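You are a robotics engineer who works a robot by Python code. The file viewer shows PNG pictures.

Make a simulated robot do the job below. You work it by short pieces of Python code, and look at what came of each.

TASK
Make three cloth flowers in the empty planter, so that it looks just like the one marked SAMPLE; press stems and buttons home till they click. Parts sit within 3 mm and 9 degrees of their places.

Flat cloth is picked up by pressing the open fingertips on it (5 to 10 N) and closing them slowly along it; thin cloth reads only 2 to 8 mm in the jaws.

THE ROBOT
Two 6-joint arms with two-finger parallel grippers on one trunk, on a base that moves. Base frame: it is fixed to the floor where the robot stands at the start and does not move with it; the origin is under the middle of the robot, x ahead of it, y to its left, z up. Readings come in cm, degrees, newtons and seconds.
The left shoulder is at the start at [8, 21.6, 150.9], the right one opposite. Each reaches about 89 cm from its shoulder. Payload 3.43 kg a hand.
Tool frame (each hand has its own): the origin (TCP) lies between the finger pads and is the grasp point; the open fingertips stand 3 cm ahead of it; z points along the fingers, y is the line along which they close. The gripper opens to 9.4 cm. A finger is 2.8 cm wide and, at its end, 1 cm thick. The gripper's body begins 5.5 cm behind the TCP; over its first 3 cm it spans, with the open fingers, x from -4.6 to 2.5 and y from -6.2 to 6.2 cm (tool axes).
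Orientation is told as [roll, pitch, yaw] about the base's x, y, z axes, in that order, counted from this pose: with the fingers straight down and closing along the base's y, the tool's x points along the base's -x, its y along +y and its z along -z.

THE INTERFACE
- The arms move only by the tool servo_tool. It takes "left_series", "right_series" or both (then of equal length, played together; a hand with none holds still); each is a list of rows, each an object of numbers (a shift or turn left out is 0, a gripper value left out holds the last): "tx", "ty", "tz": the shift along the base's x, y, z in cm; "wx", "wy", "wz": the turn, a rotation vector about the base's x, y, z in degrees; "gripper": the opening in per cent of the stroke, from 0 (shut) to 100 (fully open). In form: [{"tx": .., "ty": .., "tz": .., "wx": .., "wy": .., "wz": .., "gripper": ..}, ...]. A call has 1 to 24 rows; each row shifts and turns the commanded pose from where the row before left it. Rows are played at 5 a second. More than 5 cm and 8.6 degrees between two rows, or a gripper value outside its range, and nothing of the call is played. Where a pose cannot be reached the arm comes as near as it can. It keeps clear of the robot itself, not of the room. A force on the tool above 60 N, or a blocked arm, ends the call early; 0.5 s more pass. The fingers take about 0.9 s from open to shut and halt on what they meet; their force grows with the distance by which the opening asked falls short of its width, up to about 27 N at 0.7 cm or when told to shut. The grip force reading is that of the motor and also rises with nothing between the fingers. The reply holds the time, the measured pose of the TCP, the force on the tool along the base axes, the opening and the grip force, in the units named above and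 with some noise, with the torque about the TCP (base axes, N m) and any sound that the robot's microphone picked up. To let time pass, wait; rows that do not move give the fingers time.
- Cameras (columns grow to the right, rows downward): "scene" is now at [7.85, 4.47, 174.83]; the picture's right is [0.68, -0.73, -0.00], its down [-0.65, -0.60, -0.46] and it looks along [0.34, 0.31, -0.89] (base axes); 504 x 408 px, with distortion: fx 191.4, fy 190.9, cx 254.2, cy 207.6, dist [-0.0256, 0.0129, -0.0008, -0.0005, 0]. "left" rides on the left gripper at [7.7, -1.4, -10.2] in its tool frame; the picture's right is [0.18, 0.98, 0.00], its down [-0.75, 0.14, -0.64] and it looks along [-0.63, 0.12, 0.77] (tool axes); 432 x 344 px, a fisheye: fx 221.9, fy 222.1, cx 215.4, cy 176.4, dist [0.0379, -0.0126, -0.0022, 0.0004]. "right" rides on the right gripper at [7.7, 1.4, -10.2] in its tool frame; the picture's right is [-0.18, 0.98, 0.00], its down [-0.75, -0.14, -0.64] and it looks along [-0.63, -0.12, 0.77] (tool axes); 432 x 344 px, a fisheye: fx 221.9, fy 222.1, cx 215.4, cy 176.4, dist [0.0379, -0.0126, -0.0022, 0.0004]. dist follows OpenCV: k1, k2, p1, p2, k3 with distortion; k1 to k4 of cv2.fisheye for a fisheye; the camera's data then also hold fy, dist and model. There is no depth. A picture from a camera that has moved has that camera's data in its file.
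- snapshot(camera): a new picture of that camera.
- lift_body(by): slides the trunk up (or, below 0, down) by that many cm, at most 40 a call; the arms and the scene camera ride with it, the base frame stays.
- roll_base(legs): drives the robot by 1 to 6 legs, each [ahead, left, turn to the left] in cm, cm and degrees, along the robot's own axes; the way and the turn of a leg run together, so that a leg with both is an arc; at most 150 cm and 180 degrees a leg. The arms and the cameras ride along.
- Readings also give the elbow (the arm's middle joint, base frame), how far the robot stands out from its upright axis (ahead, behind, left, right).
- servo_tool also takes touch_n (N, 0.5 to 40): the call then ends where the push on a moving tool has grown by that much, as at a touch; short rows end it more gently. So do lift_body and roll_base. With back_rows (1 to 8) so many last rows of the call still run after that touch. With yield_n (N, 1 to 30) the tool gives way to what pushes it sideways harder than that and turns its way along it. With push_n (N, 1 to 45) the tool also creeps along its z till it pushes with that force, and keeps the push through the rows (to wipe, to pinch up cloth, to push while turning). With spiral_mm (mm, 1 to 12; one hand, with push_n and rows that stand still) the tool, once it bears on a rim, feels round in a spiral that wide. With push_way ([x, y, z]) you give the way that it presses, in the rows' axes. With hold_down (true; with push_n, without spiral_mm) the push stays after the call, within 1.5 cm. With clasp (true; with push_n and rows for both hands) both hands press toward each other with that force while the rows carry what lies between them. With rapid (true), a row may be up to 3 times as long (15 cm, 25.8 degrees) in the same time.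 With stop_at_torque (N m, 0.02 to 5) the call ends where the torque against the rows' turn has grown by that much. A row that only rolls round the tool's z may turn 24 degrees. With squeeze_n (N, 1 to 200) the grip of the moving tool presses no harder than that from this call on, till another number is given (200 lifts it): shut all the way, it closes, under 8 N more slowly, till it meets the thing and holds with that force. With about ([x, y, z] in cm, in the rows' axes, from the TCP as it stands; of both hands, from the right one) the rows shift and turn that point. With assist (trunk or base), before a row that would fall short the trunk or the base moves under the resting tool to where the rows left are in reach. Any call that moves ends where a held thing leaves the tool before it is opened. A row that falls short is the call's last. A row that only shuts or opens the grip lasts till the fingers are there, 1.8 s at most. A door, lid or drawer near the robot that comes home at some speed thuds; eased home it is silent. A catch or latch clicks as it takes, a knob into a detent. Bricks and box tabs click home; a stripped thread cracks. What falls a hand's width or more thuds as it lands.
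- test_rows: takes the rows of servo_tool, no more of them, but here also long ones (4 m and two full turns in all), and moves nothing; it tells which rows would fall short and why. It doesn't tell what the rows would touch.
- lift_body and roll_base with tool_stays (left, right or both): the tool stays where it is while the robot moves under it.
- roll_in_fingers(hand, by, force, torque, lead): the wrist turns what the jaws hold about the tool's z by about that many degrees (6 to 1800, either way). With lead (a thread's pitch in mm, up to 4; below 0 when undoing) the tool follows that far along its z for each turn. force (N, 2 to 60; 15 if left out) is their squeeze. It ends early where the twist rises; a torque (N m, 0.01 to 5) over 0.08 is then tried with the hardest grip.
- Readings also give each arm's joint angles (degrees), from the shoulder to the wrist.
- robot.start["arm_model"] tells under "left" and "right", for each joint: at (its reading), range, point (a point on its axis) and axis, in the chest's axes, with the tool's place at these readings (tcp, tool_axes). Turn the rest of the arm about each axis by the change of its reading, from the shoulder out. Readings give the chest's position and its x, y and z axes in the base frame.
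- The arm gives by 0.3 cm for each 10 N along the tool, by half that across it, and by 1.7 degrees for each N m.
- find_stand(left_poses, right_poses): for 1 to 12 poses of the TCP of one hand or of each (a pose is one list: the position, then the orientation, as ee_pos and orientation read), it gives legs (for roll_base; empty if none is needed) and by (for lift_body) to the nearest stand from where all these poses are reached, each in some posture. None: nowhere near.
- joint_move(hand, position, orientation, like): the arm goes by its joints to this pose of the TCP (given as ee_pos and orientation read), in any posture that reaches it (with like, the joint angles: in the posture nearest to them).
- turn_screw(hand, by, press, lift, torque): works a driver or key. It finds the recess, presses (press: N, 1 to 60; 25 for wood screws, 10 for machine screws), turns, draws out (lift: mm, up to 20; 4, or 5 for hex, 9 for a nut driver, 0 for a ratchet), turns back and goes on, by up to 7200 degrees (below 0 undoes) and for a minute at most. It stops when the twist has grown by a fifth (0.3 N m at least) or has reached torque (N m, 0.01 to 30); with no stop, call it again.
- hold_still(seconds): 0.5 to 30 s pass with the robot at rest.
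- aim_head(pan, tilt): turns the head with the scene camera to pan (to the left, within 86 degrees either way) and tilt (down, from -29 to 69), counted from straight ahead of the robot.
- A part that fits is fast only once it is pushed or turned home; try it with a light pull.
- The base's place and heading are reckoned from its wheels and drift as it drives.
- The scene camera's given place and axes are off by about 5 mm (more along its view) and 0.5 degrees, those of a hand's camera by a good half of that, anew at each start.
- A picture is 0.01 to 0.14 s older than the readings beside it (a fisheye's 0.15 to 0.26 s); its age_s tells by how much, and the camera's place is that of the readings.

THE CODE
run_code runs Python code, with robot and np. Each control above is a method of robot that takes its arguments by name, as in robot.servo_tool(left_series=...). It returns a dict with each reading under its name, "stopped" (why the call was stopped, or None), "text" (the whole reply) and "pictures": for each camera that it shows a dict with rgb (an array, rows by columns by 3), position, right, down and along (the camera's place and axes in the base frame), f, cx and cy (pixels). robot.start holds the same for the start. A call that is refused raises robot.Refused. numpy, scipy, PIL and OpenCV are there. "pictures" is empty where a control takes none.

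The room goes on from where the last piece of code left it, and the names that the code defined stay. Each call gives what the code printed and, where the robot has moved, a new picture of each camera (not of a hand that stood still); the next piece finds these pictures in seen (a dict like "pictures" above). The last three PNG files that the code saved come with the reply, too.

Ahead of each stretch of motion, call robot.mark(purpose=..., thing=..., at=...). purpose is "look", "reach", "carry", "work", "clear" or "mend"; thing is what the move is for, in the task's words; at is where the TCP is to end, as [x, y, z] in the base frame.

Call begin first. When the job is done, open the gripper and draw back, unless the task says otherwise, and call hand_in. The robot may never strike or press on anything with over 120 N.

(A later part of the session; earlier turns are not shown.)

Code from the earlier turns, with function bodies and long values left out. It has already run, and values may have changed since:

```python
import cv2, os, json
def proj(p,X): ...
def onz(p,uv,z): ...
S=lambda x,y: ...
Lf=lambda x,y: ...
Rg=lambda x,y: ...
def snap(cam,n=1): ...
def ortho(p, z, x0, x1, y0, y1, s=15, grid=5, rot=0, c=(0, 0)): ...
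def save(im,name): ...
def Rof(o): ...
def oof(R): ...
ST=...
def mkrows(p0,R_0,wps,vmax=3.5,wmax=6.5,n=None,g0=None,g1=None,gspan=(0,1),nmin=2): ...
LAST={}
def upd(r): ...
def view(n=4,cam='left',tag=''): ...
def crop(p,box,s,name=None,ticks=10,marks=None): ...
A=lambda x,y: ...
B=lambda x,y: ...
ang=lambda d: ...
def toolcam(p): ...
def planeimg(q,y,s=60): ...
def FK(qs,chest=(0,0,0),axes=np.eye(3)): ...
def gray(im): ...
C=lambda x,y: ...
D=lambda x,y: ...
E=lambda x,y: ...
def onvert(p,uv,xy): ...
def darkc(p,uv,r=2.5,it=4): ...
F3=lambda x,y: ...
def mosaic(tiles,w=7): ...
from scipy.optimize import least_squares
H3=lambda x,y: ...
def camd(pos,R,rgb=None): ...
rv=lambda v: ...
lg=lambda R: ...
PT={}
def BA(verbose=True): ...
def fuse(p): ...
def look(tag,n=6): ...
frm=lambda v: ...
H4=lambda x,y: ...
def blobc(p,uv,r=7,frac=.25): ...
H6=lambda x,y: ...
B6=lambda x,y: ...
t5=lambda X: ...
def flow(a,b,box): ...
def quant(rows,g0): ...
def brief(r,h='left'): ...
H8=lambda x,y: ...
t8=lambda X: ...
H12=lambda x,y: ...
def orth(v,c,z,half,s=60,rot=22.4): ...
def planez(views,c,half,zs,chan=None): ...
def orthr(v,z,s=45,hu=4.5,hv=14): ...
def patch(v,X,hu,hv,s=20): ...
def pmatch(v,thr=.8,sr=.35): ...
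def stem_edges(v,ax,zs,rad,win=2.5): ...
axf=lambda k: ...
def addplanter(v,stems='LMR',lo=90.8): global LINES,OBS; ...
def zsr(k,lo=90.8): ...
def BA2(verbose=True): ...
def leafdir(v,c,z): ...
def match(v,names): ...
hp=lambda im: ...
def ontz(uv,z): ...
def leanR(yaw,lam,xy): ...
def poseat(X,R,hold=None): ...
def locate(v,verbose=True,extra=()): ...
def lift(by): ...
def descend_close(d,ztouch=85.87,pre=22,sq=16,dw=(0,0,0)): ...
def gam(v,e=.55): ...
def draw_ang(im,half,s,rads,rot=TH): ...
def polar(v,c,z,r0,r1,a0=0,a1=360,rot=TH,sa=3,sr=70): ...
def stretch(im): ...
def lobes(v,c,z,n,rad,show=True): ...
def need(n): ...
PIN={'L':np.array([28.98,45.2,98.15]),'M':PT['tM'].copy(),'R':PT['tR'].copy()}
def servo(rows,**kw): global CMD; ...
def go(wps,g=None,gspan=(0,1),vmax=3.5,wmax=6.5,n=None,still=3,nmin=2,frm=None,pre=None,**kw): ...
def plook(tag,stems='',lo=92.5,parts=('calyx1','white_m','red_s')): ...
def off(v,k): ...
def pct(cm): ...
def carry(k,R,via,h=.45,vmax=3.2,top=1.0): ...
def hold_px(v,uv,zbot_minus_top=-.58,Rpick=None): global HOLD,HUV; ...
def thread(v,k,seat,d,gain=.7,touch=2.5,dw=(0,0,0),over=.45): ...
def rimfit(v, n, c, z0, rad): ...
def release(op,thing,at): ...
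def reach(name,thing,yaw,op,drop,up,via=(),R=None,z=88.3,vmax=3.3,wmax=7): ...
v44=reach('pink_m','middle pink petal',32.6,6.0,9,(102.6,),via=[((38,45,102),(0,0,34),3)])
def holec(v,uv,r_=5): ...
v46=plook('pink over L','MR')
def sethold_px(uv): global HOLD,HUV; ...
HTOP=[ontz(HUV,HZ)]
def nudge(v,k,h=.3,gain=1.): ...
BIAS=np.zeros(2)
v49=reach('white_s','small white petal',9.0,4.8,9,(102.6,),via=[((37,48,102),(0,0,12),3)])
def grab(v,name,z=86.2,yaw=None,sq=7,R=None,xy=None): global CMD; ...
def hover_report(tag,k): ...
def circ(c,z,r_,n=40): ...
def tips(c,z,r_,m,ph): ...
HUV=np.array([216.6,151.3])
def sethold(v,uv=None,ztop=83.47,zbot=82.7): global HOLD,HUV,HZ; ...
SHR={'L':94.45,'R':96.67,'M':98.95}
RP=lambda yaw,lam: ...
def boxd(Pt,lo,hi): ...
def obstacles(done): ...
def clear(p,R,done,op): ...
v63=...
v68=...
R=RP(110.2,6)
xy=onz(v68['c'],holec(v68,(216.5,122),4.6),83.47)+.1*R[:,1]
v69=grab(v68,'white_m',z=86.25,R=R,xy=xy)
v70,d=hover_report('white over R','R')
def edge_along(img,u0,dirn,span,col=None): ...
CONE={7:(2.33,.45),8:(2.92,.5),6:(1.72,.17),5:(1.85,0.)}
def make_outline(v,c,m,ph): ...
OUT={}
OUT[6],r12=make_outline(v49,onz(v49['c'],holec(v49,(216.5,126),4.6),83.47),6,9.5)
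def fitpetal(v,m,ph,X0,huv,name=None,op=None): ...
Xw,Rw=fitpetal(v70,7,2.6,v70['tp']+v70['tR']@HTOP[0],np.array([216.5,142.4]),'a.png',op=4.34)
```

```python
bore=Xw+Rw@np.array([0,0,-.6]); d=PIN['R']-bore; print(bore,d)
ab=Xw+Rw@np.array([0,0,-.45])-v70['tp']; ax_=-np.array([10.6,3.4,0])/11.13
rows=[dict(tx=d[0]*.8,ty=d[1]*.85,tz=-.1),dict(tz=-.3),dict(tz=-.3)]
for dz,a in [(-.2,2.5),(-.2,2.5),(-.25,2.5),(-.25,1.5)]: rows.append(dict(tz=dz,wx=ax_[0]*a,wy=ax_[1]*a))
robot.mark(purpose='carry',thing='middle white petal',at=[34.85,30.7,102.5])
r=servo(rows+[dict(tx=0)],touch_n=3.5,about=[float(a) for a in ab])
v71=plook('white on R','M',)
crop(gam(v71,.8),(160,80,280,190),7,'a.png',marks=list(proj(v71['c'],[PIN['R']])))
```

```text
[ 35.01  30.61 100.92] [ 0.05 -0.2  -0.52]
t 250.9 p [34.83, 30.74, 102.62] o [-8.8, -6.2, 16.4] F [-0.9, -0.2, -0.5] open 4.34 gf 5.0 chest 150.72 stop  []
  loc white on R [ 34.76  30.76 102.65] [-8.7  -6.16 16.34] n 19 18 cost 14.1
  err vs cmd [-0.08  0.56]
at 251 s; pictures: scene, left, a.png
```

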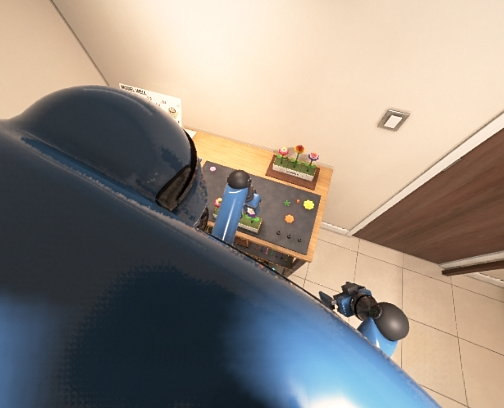

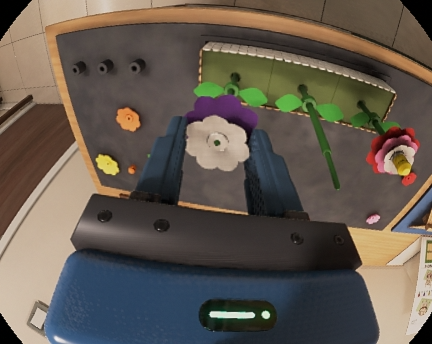

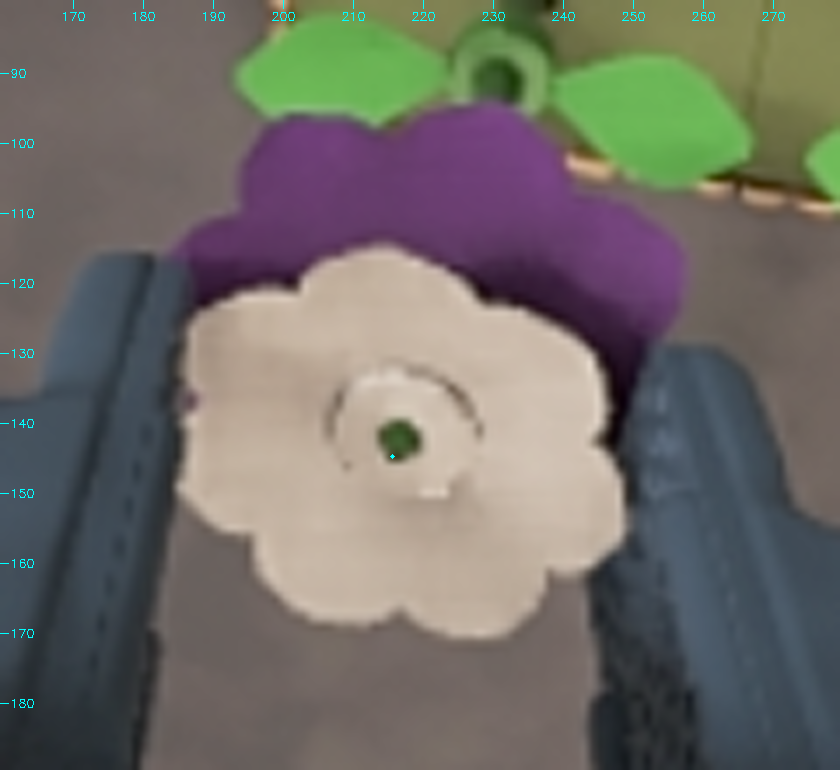

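```python
CMD=v71['tp'][:2].copy()
release(5.3,'middle white petal',[38,31.5,105])
r=go([((35.1,30.6,105),(-3,-5.5,16),1),((38.3,31.6,105.2),(0,-5,20))],frm=(np.r_[CMD,ST['left']['p'][2]],ST['left']['o']),vmax=1.7)
v72=plook('R stack 3','M')
c=PIN['R']
crop(gam(v72,.8),(160,30,280,150),8,'a.png',marks=list(proj(v72['c'],np.r_[[c],circ(c,SHR['R']+2.25,.72),tips(c,SHR['R']+2.7,2.31,7,2.6),tips(c,SHR['R']+2.02,2.89,8,11.6)])))
```

```text
t 251.9 p [34.86, 30.79, 102.72] o [-8.8, -6.2, 16.4] F [-0.1, 0.3, -0.1] open 5.3 gf 0.0 chest 150.72 stop  []
t 254.0 p [38.25, 31.63, 105.12] o [0.1, -5.0, 20.0] F [-0.3, -0.2, -0.1] open 5.3 gf 0.0 chest 150.72 stop  []
  loc R stack 3 [ 38.25  31.61 105.16] [ 0.09 -5.04 19.99] n 19 21 cost 15.5
  err vs cmd [-0.05  0.01]
at 254 s; pictures: scene, left, a.png
```

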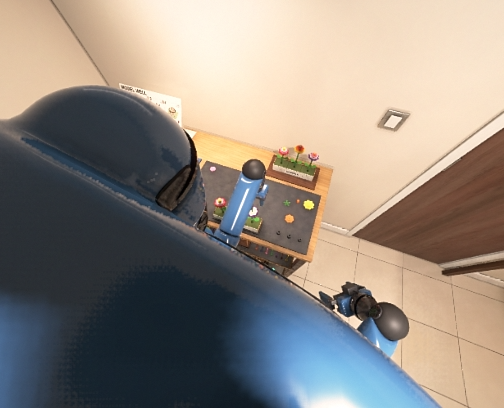

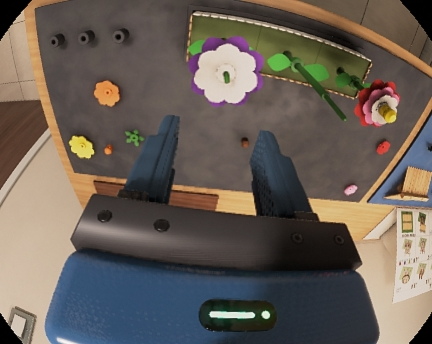

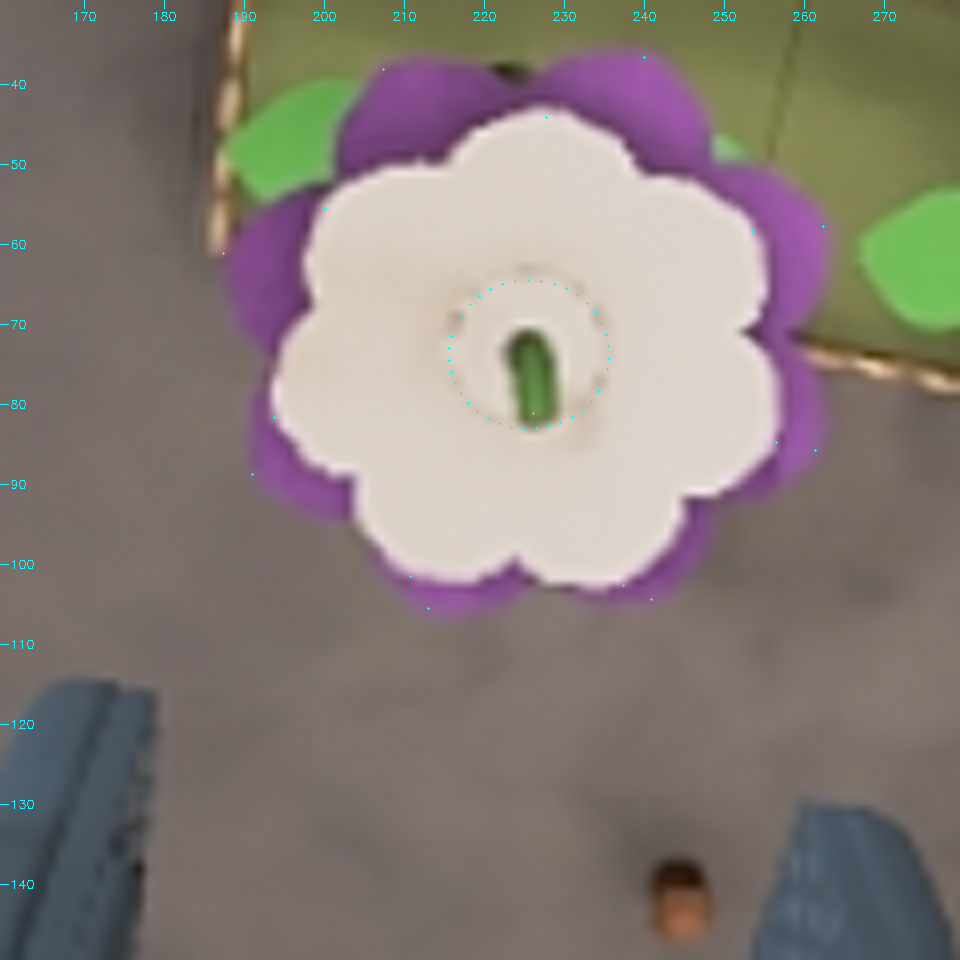

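```python
CMD=v72['tp'][:2].copy()
v73=reach('pink_s','small pink petal',29.4,4.6,20,None,via=[((43,40,106.3),(0,-4.5,22),4)],R=RP(29.4,4))
```

```text
t 257.6 p [45.18, 72.18, 108.32] o [-0.3, -4.2, 29.3] F [-0.2, 0.7, 0.3] open 4.73 gf 0.0 chest 150.72 stop  []
t 261.0 p [45.14, 72.12, 88.4] o [-0.3, -4.1, 29.3] F [1.0, 0.4, -0.3] open 4.73 gf 0.1 chest 130.87 stop  []
over pink_s tool [45.14 72.16 88.29] [-0.29 -4.02 29.37]
pink_s [-1.4 -1.4]; 
  loc over pink_s [45.14 72.28 88.35] [-0.29 -4.04 29.37] n 1 0 cost 6.4
  err [0.18 0.17]
  lobes (6, np.float64(28.327332539220635)) 29.351537033640327
at 262 s; pictures: scene, right, left, a.png
```

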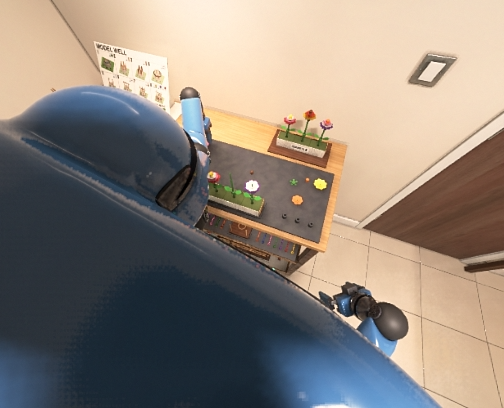

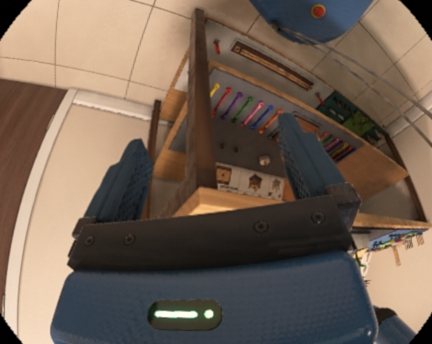

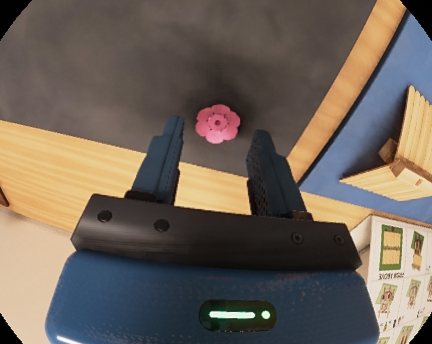

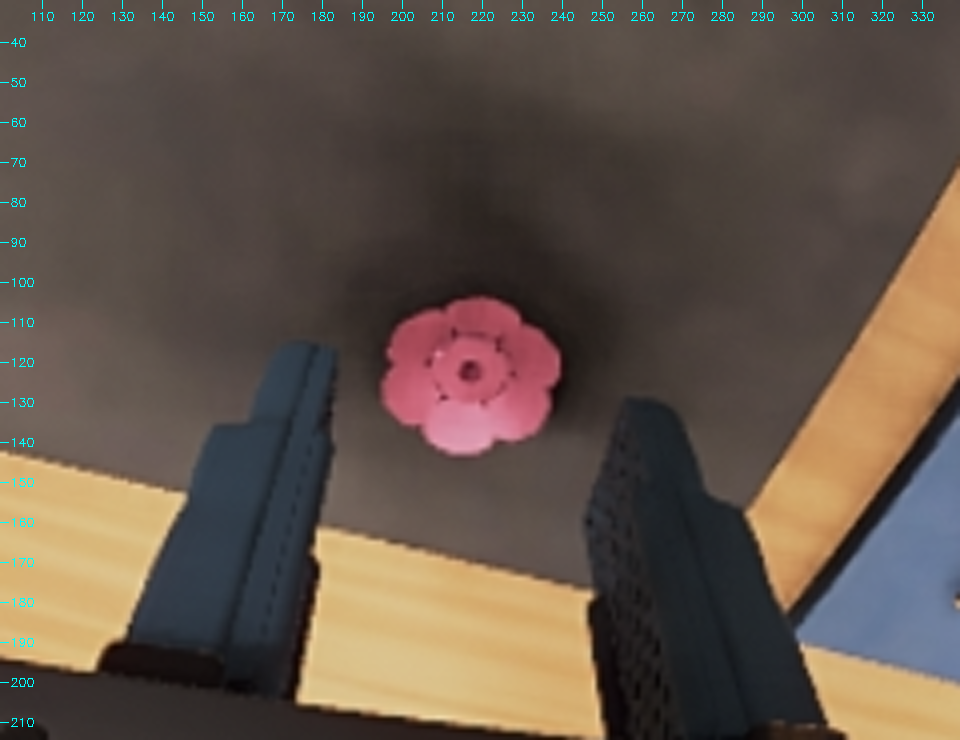

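```python
v74=grab(v73,'pink_s',z=86.15,R=RP(29.2,4))
fitpetal(v74,6,29.2,v74['tp']+v74['tR']@HTOP[0],HUV,op=LAST['left_opening'])
```

```text
move [-0.21 -0.18 -2.2 ] [ 0.23  0.17 -0.15]
t 262.8 p [45.06, 72.24, 86.18] o [0.2, -3.9, 29.4] F [-0.5, -0.2, 0.0] open 4.73 gf 0.0 chest 130.87 stop  []
t 265.1 p [45.04, 72.22, 86.14] o [0.2, -3.9, 29.4] F [0.3, -0.5, -0.2] open 3.13 gf 6.6 chest 130.87 stop  []
grip pink_s tool [45.05 72.01 86.09] [ 0.23 -3.81 29.37]

  loc grip pink_s [45.05 72.01 86.09] [ 0.23 -3.82 29.37] n 0 0 cost 7.0
  hole px [216.03 142.69] bottom [ 0.06 -0.04  3.4 ]
  petal shift [0.01 0.06 0.04] tilt/yaw (base) [-1.   -1.77  0.93] in tool [ 1.67 -1.04 -1.05] n 39 cost 14.8
at 265 s; pictures: scene, left, a.png
```

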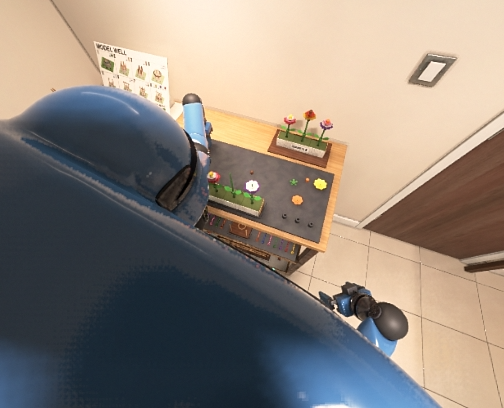

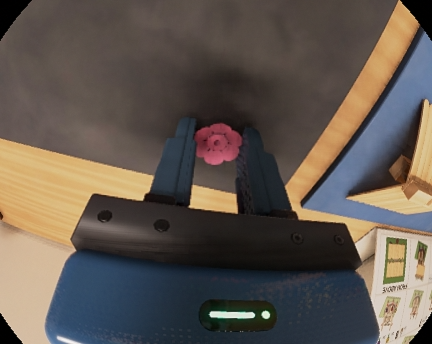

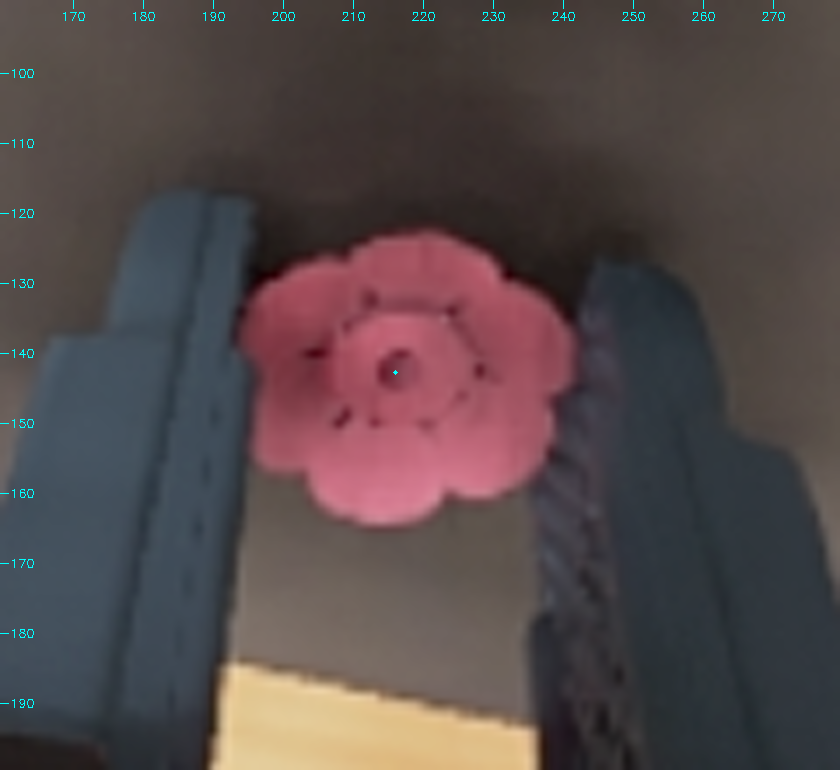

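```python
sethold(v74,(216.4,142.5))
robot.mark(purpose='carry',thing='small pink petal',at=[34.9,30.2,102.9])
r=lift(20)
r=carry('R',RP(51.3,3.9),[((42.5,35.5,105.2),(0,-3.9,48),3.5)],top=.4)
v75,d=hover_report('pink_s over R','R')
Xw,Rw=fitpetal(v75,6,51.3,v75['tp']+v75['tR']@HTOP[0],HUV,op=LAST['left_opening'])
```

```text
hole px [216.4 142.5] bottom [ 0.09 -0.02  3.4 ]
t 268.2 p [44.98, 72.1, 106.12] o [0.2, -3.8, 29.4] F [-0.6, 0.7, 0.0] open 3.13 gf 6.9 chest 150.77 stop  []
t 272.3 p [34.77, 30.43, 104.05] o [0.1, -3.9, 50.8] F [0.1, 0.2, -0.3] open 3.13 gf 7.3 chest 150.78 stop  []
  loc pink_s over R [ 34.91  30.38 104.1 ] [ 0.14 -3.92 50.89] n 16 18 cost 15.3
  err vs cmd [-0.05  0.08]
  hole now [216.74 142.79] was [216.4 142.5]
  hub bottom [ 35.    30.49 100.71] to pin [ 0.06 -0.08 -0.31] in tool [ 0.05 -0.1   0.31]
  petal shift [0.03 0.07 0.03] tilt/yaw (base) [-0.84 -2.03  0.08] in tool [ 2.09 -0.63 -0.23] n 39 cost 18.4
at 272 s; pictures: scene, right, left, a.png
```

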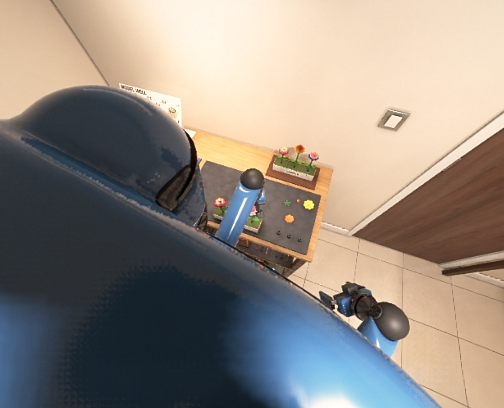

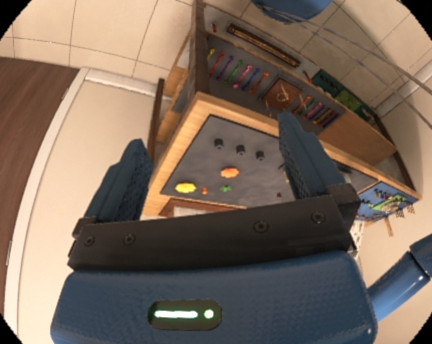

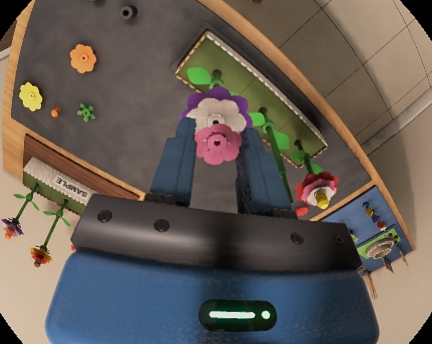

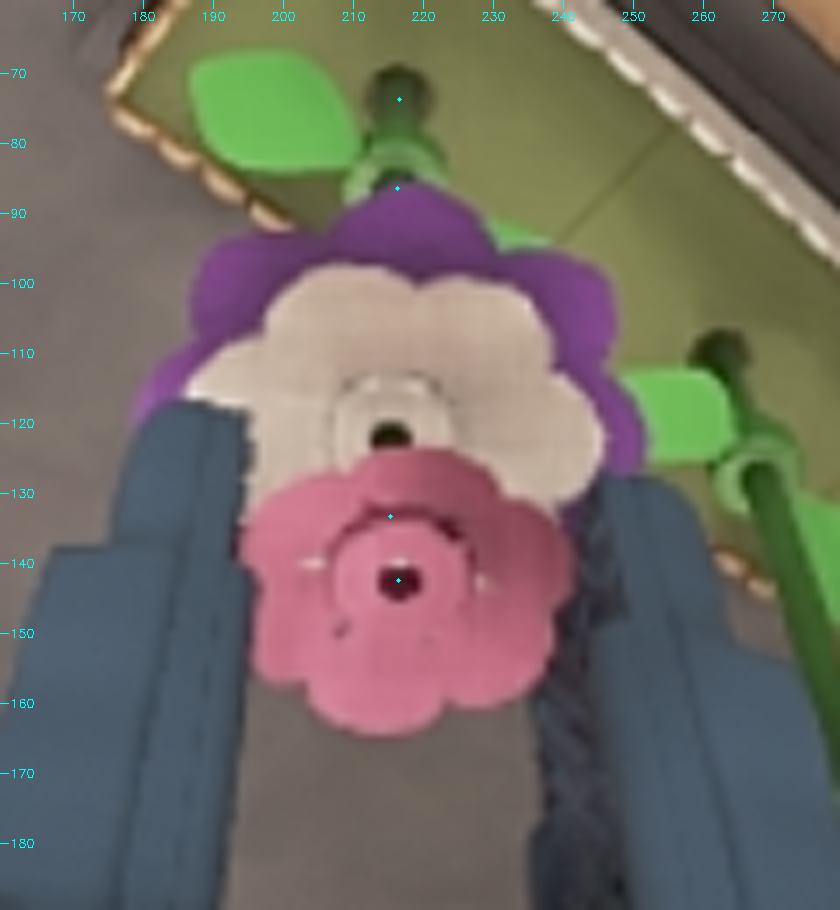

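```python
v76=thread(v75,'R',99.48,d,gain=.75,over=0,dw=(0,0,.2))
crop(gam(v76,.8),(160,80,280,190),7,'a.png',marks=list(proj(v76['c'],[PIN['R']])))
```

```text
t 273.7 p [34.87, 30.32, 103.03] o [0.2, -4.0, 51.4] F [1.0, -0.5, 0.1] open 3.13 gf 7.0 chest 150.78 stop  []
  F [0.4, 0.0, -0.2]
  loc threaded R [ 34.95  30.31 102.93] [ 0.24 -3.94 51.44] n 14 15 cost 9.9
  err vs cmd [-0.05  0.07]
  hub bottom [35.04 30.43 99.54] to pin [ 0.02 -0.02  0.86] in tool [-0.06 -0.02 -0.86]
at 274 s; pictures: scene, left, a.png
```

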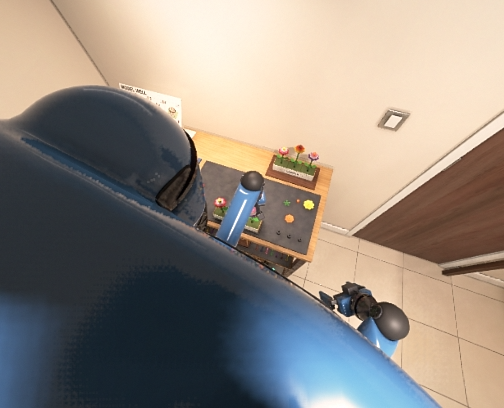

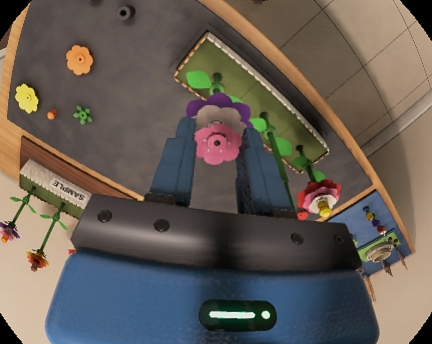

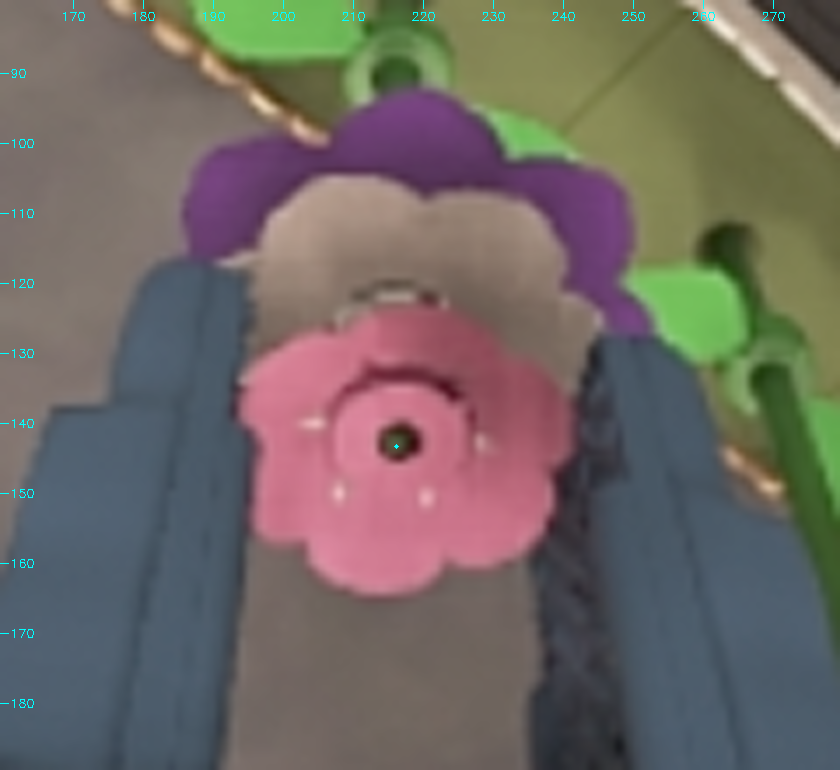

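```python
CMD=v76['tp'][:2].copy()
release(4.0,'small pink petal',[38,30.5,105])
r=go([((35.1,30.3,104.9),(0,-4,51),1),((38.3,30,105.1),(0,-4,42))],frm=(np.r_[CMD,ST['left']['p'][2]],ST['left']['o']),vmax=1.7)
v77=plook('R stack 4','M'); c=PIN['R']
crop(gam(v77,.8),(150,30,270,150),7,'b.png',marks=list(proj(v77['c'],np.r_[[c],circ(c,SHR['R']+3.0,.72),tips(c,SHR['R']+3.18,1.73,6,51.3),tips(c,SHR['R']+2.7,2.31,7,2.6),tips(c,SHR['R']+2.02,2.89,8,11.6)])))
CMD=v77['tp'][:2].copy()
v78=reach('obtn','orange button',30,2.7,9,None,R=RP(30,4),z=88.8)
```

```text
t 275.2 p [34.95, 30.34, 102.86] o [0.2, -4.0, 51.4] F [-0.6, -0.2, -0.6] open 3.96 gf 0.0 chest 150.78 stop  []
t 276.9 p [38.23, 30.12, 105.11] o [-0.4, -3.9, 42.0] F [-0.6, -0.1, -0.2] open 3.96 gf 0.1 chest 150.78 stop  []
  loc R stack 4 [ 38.25  30.1  105.18] [-0.28 -3.97 41.99] n 15 19 cost 13.3
  err vs cmd [-0.05  0.1 ]
t 279.6 p [61.92, 21.09, 97.82] o [0.1, -4.1, 30.2] F [-0.5, -0.1, -0.3] open 2.76 gf 0.0 chest 150.78 stop  []
t 281.2 p [62.04, 21.24, 88.96] o [0.1, -4.2, 30.2] F [0.8, -0.9, 0.1] open 2.76 gf 0.1 chest 141.74 stop  []
over obtn tool [62.12 21.13 88.86] [-0.02 -4.14 30.18]
yellow [0.1 0.6]; calyx2 [-0.1  0.6]; 
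  loc over obtn [62.08 21.09 88.85] [ 0.   -4.15 30.18] n 2 0 cost 6.9
  err [ 0.03 -0.21]
at 282 s; pictures: scene, right, left, b.png, a.png
```

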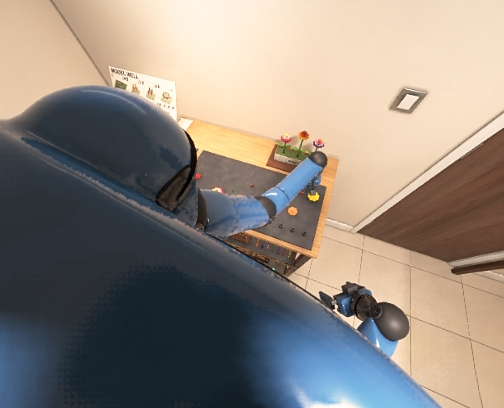

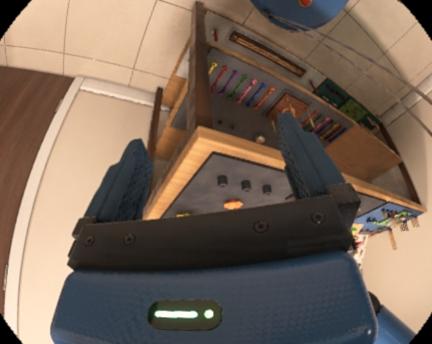

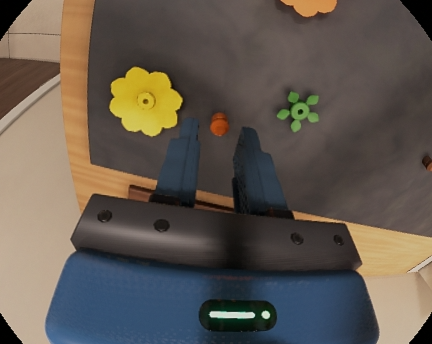

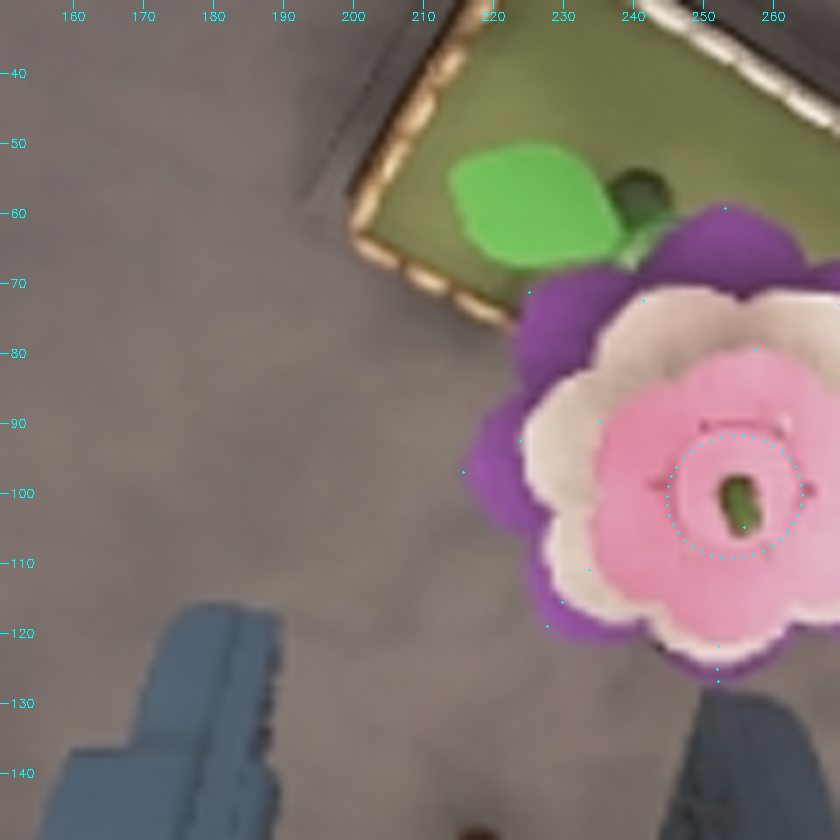

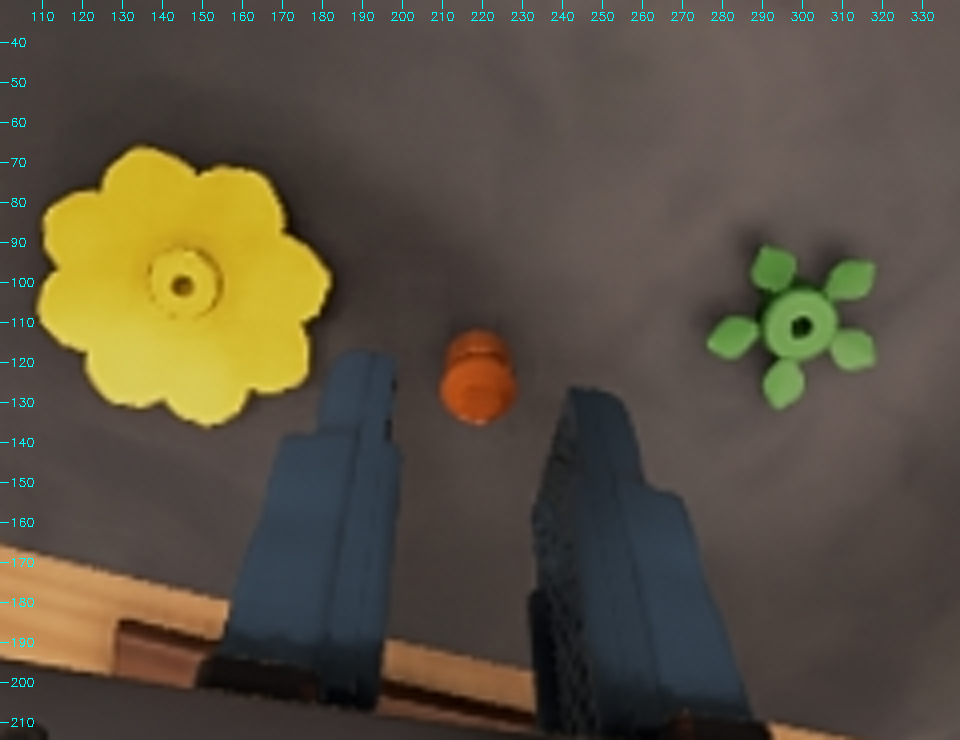

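```python
import inspect
xy=onz(v78['c'],(219.0,126.6),84.03); print(xy)
robot.mark(purpose='reach',thing='orange button',at=[float(xy[0]),float(xy[1]),86.4])
g=grab(v78,'obtn',z=86.4,R=RP(30,4),sq=20,xy=xy); v79=g
crop(gam(g,.8),(195,120,240,170),18,'b.png',ticks=5)
print(g['tp'])
```

```text
[62.18 21.35 84.03]
  move [-0.07  0.16 -2.45] [-0.08  0.12 -0.18]
t 283.2 p [61.99, 21.37, 86.24] o [0.0, -4.1, 29.6] F [0.0, 1.2, -0.1] open 2.76 gf 0.1 chest 141.74 stop  []
t 285.3 p [61.96, 21.48, 86.34] o [0.0, -4.0, 29.6] F [-0.7, 0.2, 0.4] open 1.27 gf 15.9 chest 141.74 stop  []
grip obtn tool [62.01 21.41 86.39] [ 0.05 -4.05 29.59]
yellow [0.6 0.4]; calyx2 [1. 1.]; 
  loc grip obtn [62.03 21.35 86.34] [ 0.03 -4.05 29.61] n 2 0 cost 4.1
[62.03 21.35 86.34]
at 285 s; pictures: scene, left, a.png, b.png
```

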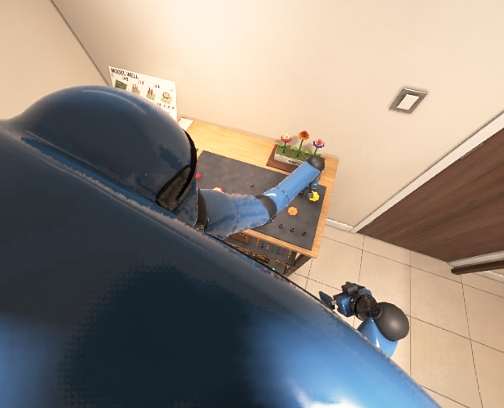

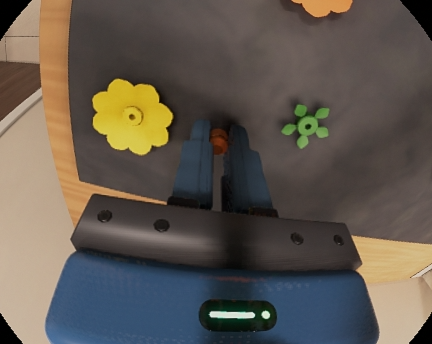

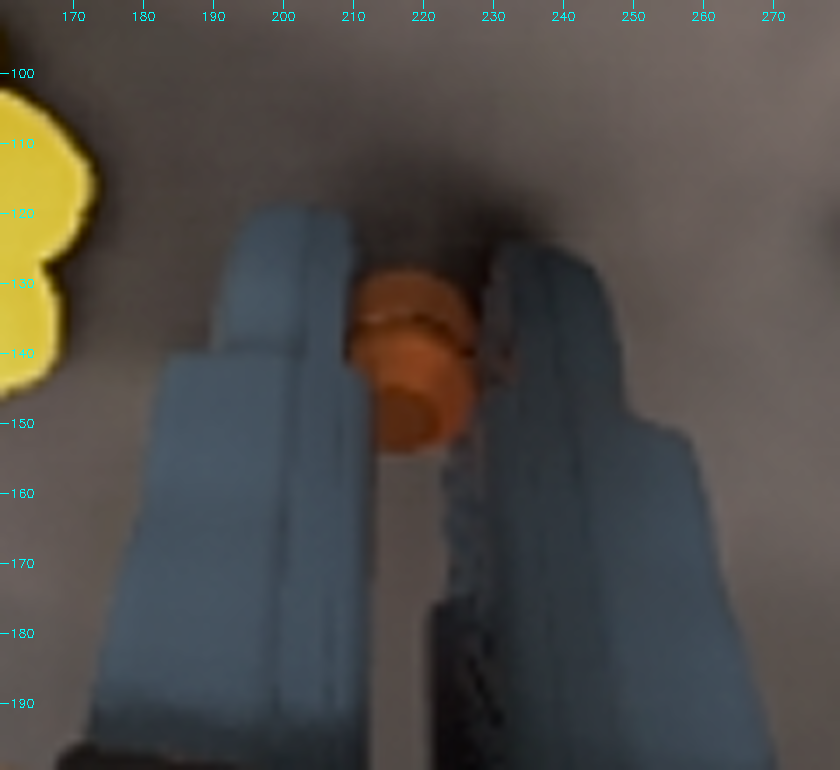

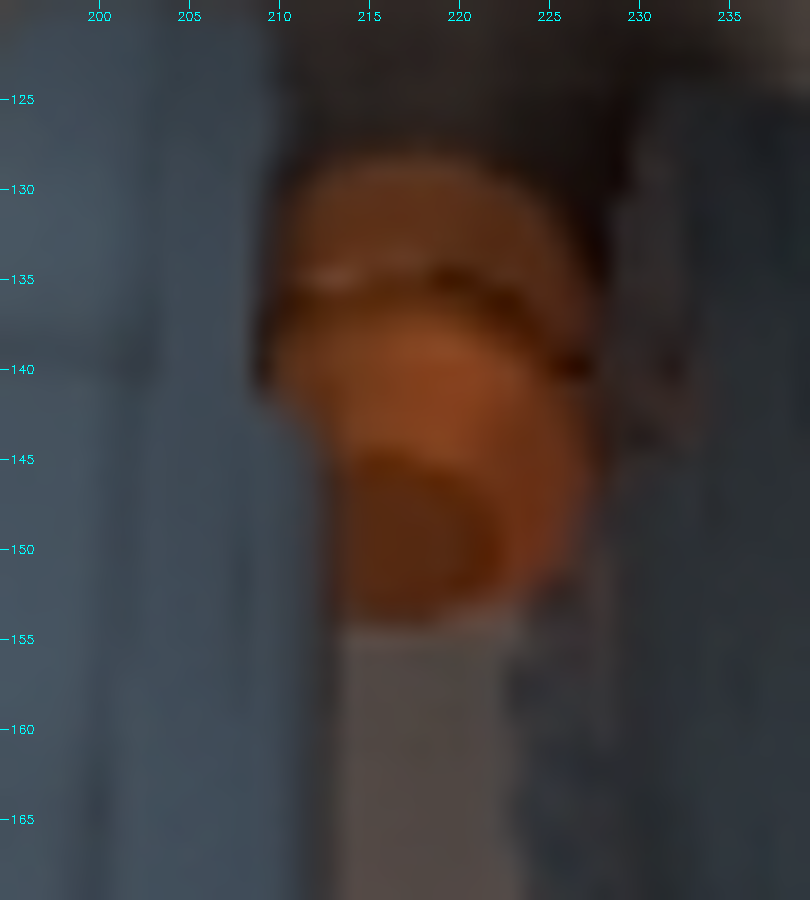

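```python
sethold(v79,(216.8,149.5),ztop=84.4)
print(onz(v79['c'],(216.8,149.5),84.4))
R=RP(22,4); w=poseat(PIN['R']+[0,0,.4],R); print(w)
print(clear(w[0],R,'LR' ,1.3) if False else '')
print(BIAS)
```

```text
hole px [216.8 149.5] bottom [0.04 0.03 3.65]
[62.2  21.49 84.4 ]
(array([ 34.87,  30.3 , 104.44]), array([-0., -4., 22.]))

[0. 0.]
at 285 s; pictures: none, as the robot has not moved
```

```python
robot.mark(purpose='carry',thing='orange button',at=[34.87,30.3,104.44])
r=lift(9.1)
r=carry('R',RP(22,4),[(np.array([43,28,104.6]),(0,-4,24))],top=.4,h=.4)
v=plook('obtn over R','M'); v80=v; d=off(v,'R')
crop(gam(v,.8),(160,60,280,190),7,'a.png',marks=list(proj(v['c'],[PIN['R'],np.r_[PIN['R'][:2],91.2],PT['hR']]))+[HUV])
crop(gam(v,.8),(195,120,240,170),18,'b.png',ticks=5)
```

```text
t 287.0 p [62.02, 21.45, 95.34] o [0.0, -4.1, 29.6] F [0.6, -0.2, 0.2] open 1.27 gf 15.5 chest 150.82 stop  []
t 290.4 p [34.81, 30.3, 104.6] o [0.2, -4.0, 22.1] F [-0.2, -0.1, -0.5] open 1.27 gf 16.3 chest 150.82 stop  []
  loc obtn over R [ 34.77  30.35 104.58] [ 0.21 -3.95 22.08] n 20 20 cost 9.0
  err vs cmd [-0.1   0.05]
  hub bottom [ 34.95  30.47 100.94] to pin [ 0.11 -0.06 -0.54] in tool [-0.04 -0.1   0.54]
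at 290 s; pictures: scene, right, left, a.png, b.png
```

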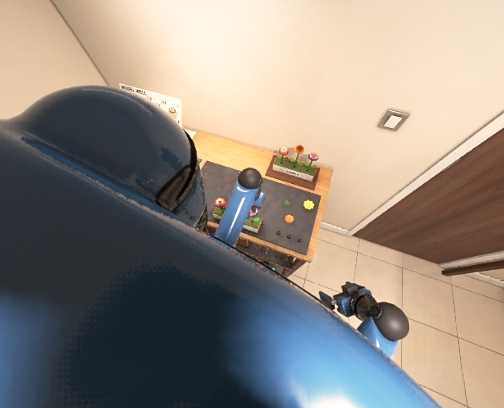

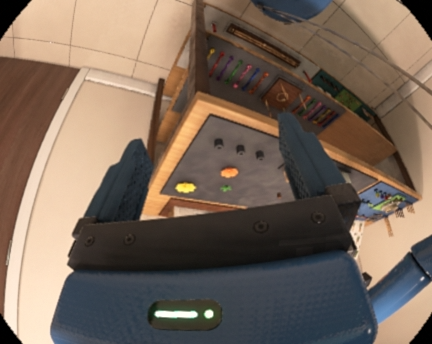

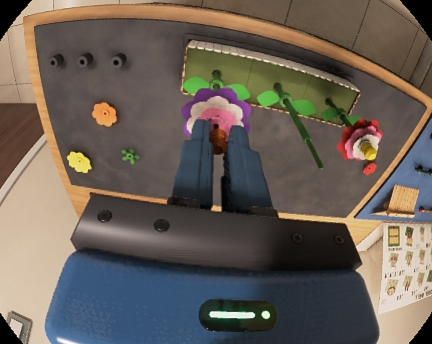

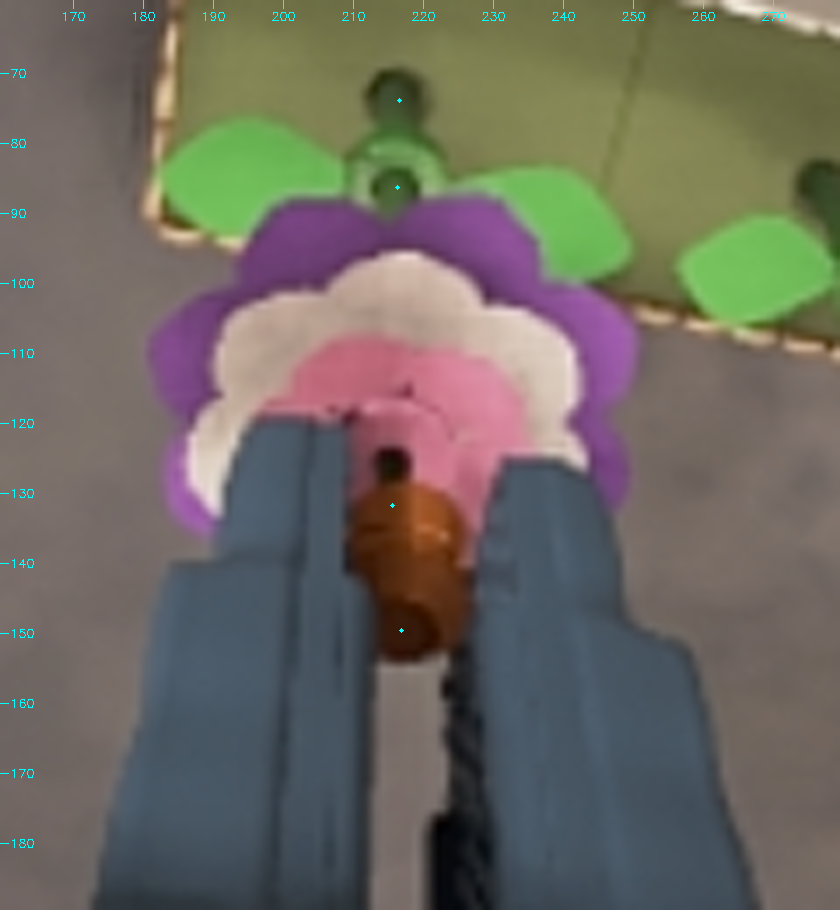

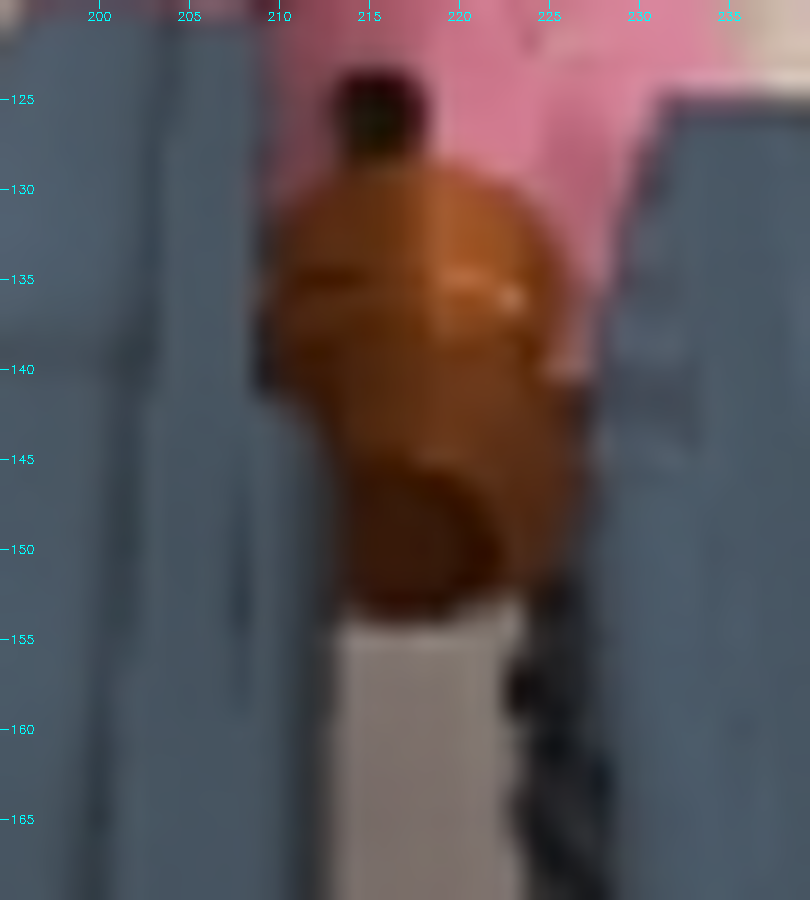

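```python
robot.mark(purpose='work',thing='orange button',at=[34.87,30.3,103.3])
r=servo([dict(tx=d[0]*.8,ty=d[1]*.8,tz=-.2)]+[dict(tz=-.2)]*7,touch_n=7)
print(r['text'])
v=plook('obtn pressed','M'); v81=v; off(v,'R')
crop(gam(v,.8),(160,60,280,190),7,'a.png',marks=[HUV])
```

```text
t 292.8 p [34.87, 30.42, 103.34] o [0.2, -4.0, 22.1] F [0.1, 0.2, 0.0] open 1.27 gf 15.6 chest 150.81 stop stopped in row 8 (left hand): the force on the tool changed by as much as was asked; the c ['heard: snap']
time_s: 292.8
left_ee_pos: [34.87, 30.42, 103.34]
left_orientation: [0.2, -4.0, 22.1]
left_force: [0.1, 0.2, 0.0]
left_moment: [-0.08, -0.03, -0.07]
left_opening: 1.27
left_grasp_force: 15.6
left_joint angles: [17.8, -11.7, 0.0, 124.9, -0.4, -109.3, 4.2]
left_elbow: [4.29, 20.43, 114.43]
right_ee_pos: [30.08, -13.94, 106.13]
right_orientation: [-0.2, -20.2, 59.8]
right_force: [0.1, -0.5, 0.0]
right_moment: [-0.02, -0.02, 0.02]
right_opening: 9.42
right_grasp_force: 0.1
right_joint angles: [-5.0, -25.3, 0.0, 138.0, 16.6, -100.1, -50.0]
right_elbow: [-4.24, -22.65, 116.25]
left joints allow a turn about the tool's z of: [170.0, -160.0]
trunk travel left (down, up): [-84.0, 0.0]
robot x, y, heading: [0.11, -0.17, -0.1]
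stands out: [39.4, 33.2, 35.6, 30.4]
chest position: [0.05, 0.06, 150.81]
chest axes: [[1.0, 0.0, 0.0001], [0.0, 1.0, 0.0], [-0.0001, 0.0, 1.0]]
head pan, tilt: [42.7, 62.4]
heard: snap
stopped in row 8 (left hand): the force on the tool changed by as much as was asked; the commanded pose now lies on the row's line, as far along as the tool got
  loc obtn pressed [ 34.92  30.29 103.22] [ 0.15 -3.95 22.12] n 19 21 cost 10.7
  err vs cmd [-0.04  0.04]
  hub bottom [35.1  30.41 99.58] to pin [-0.04 -0.    0.82] in tool [-0.02  0.02 -0.82]
at 293 s; pictures: scene, left, a.png
```

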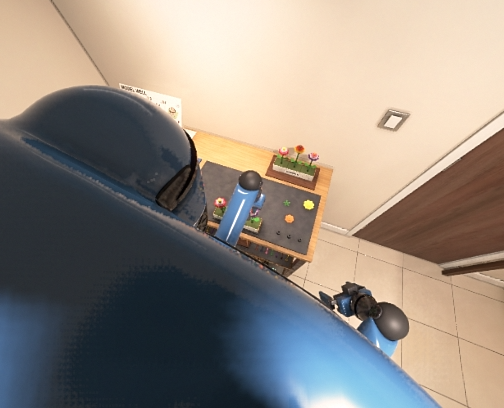

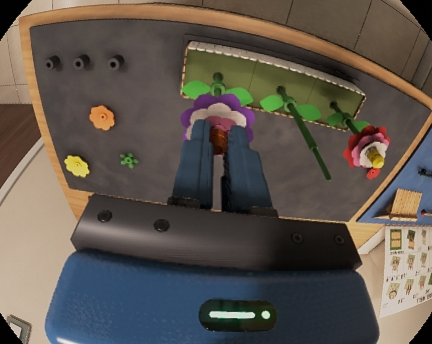

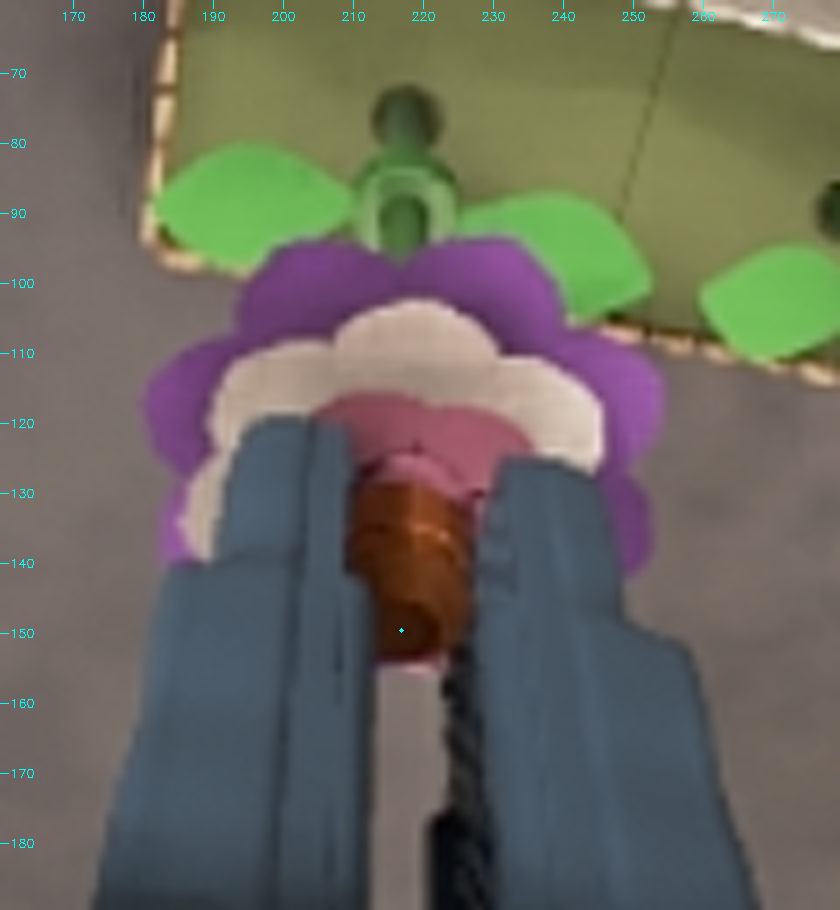

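```python
r=servo([dict(tz=.05)]*3+[dict(tx=0)]*3); print(r['left_force'])
```

```text
t 294.0 p [34.87, 30.45, 103.34] o [0.1, -3.7, 22.1] F [-0.6, -0.1, -2.8] open 1.27 gf 15.5 chest 150.82 stop  []
[-0.6, -0.1, -2.8]
at 294 s; pictures: scene
```

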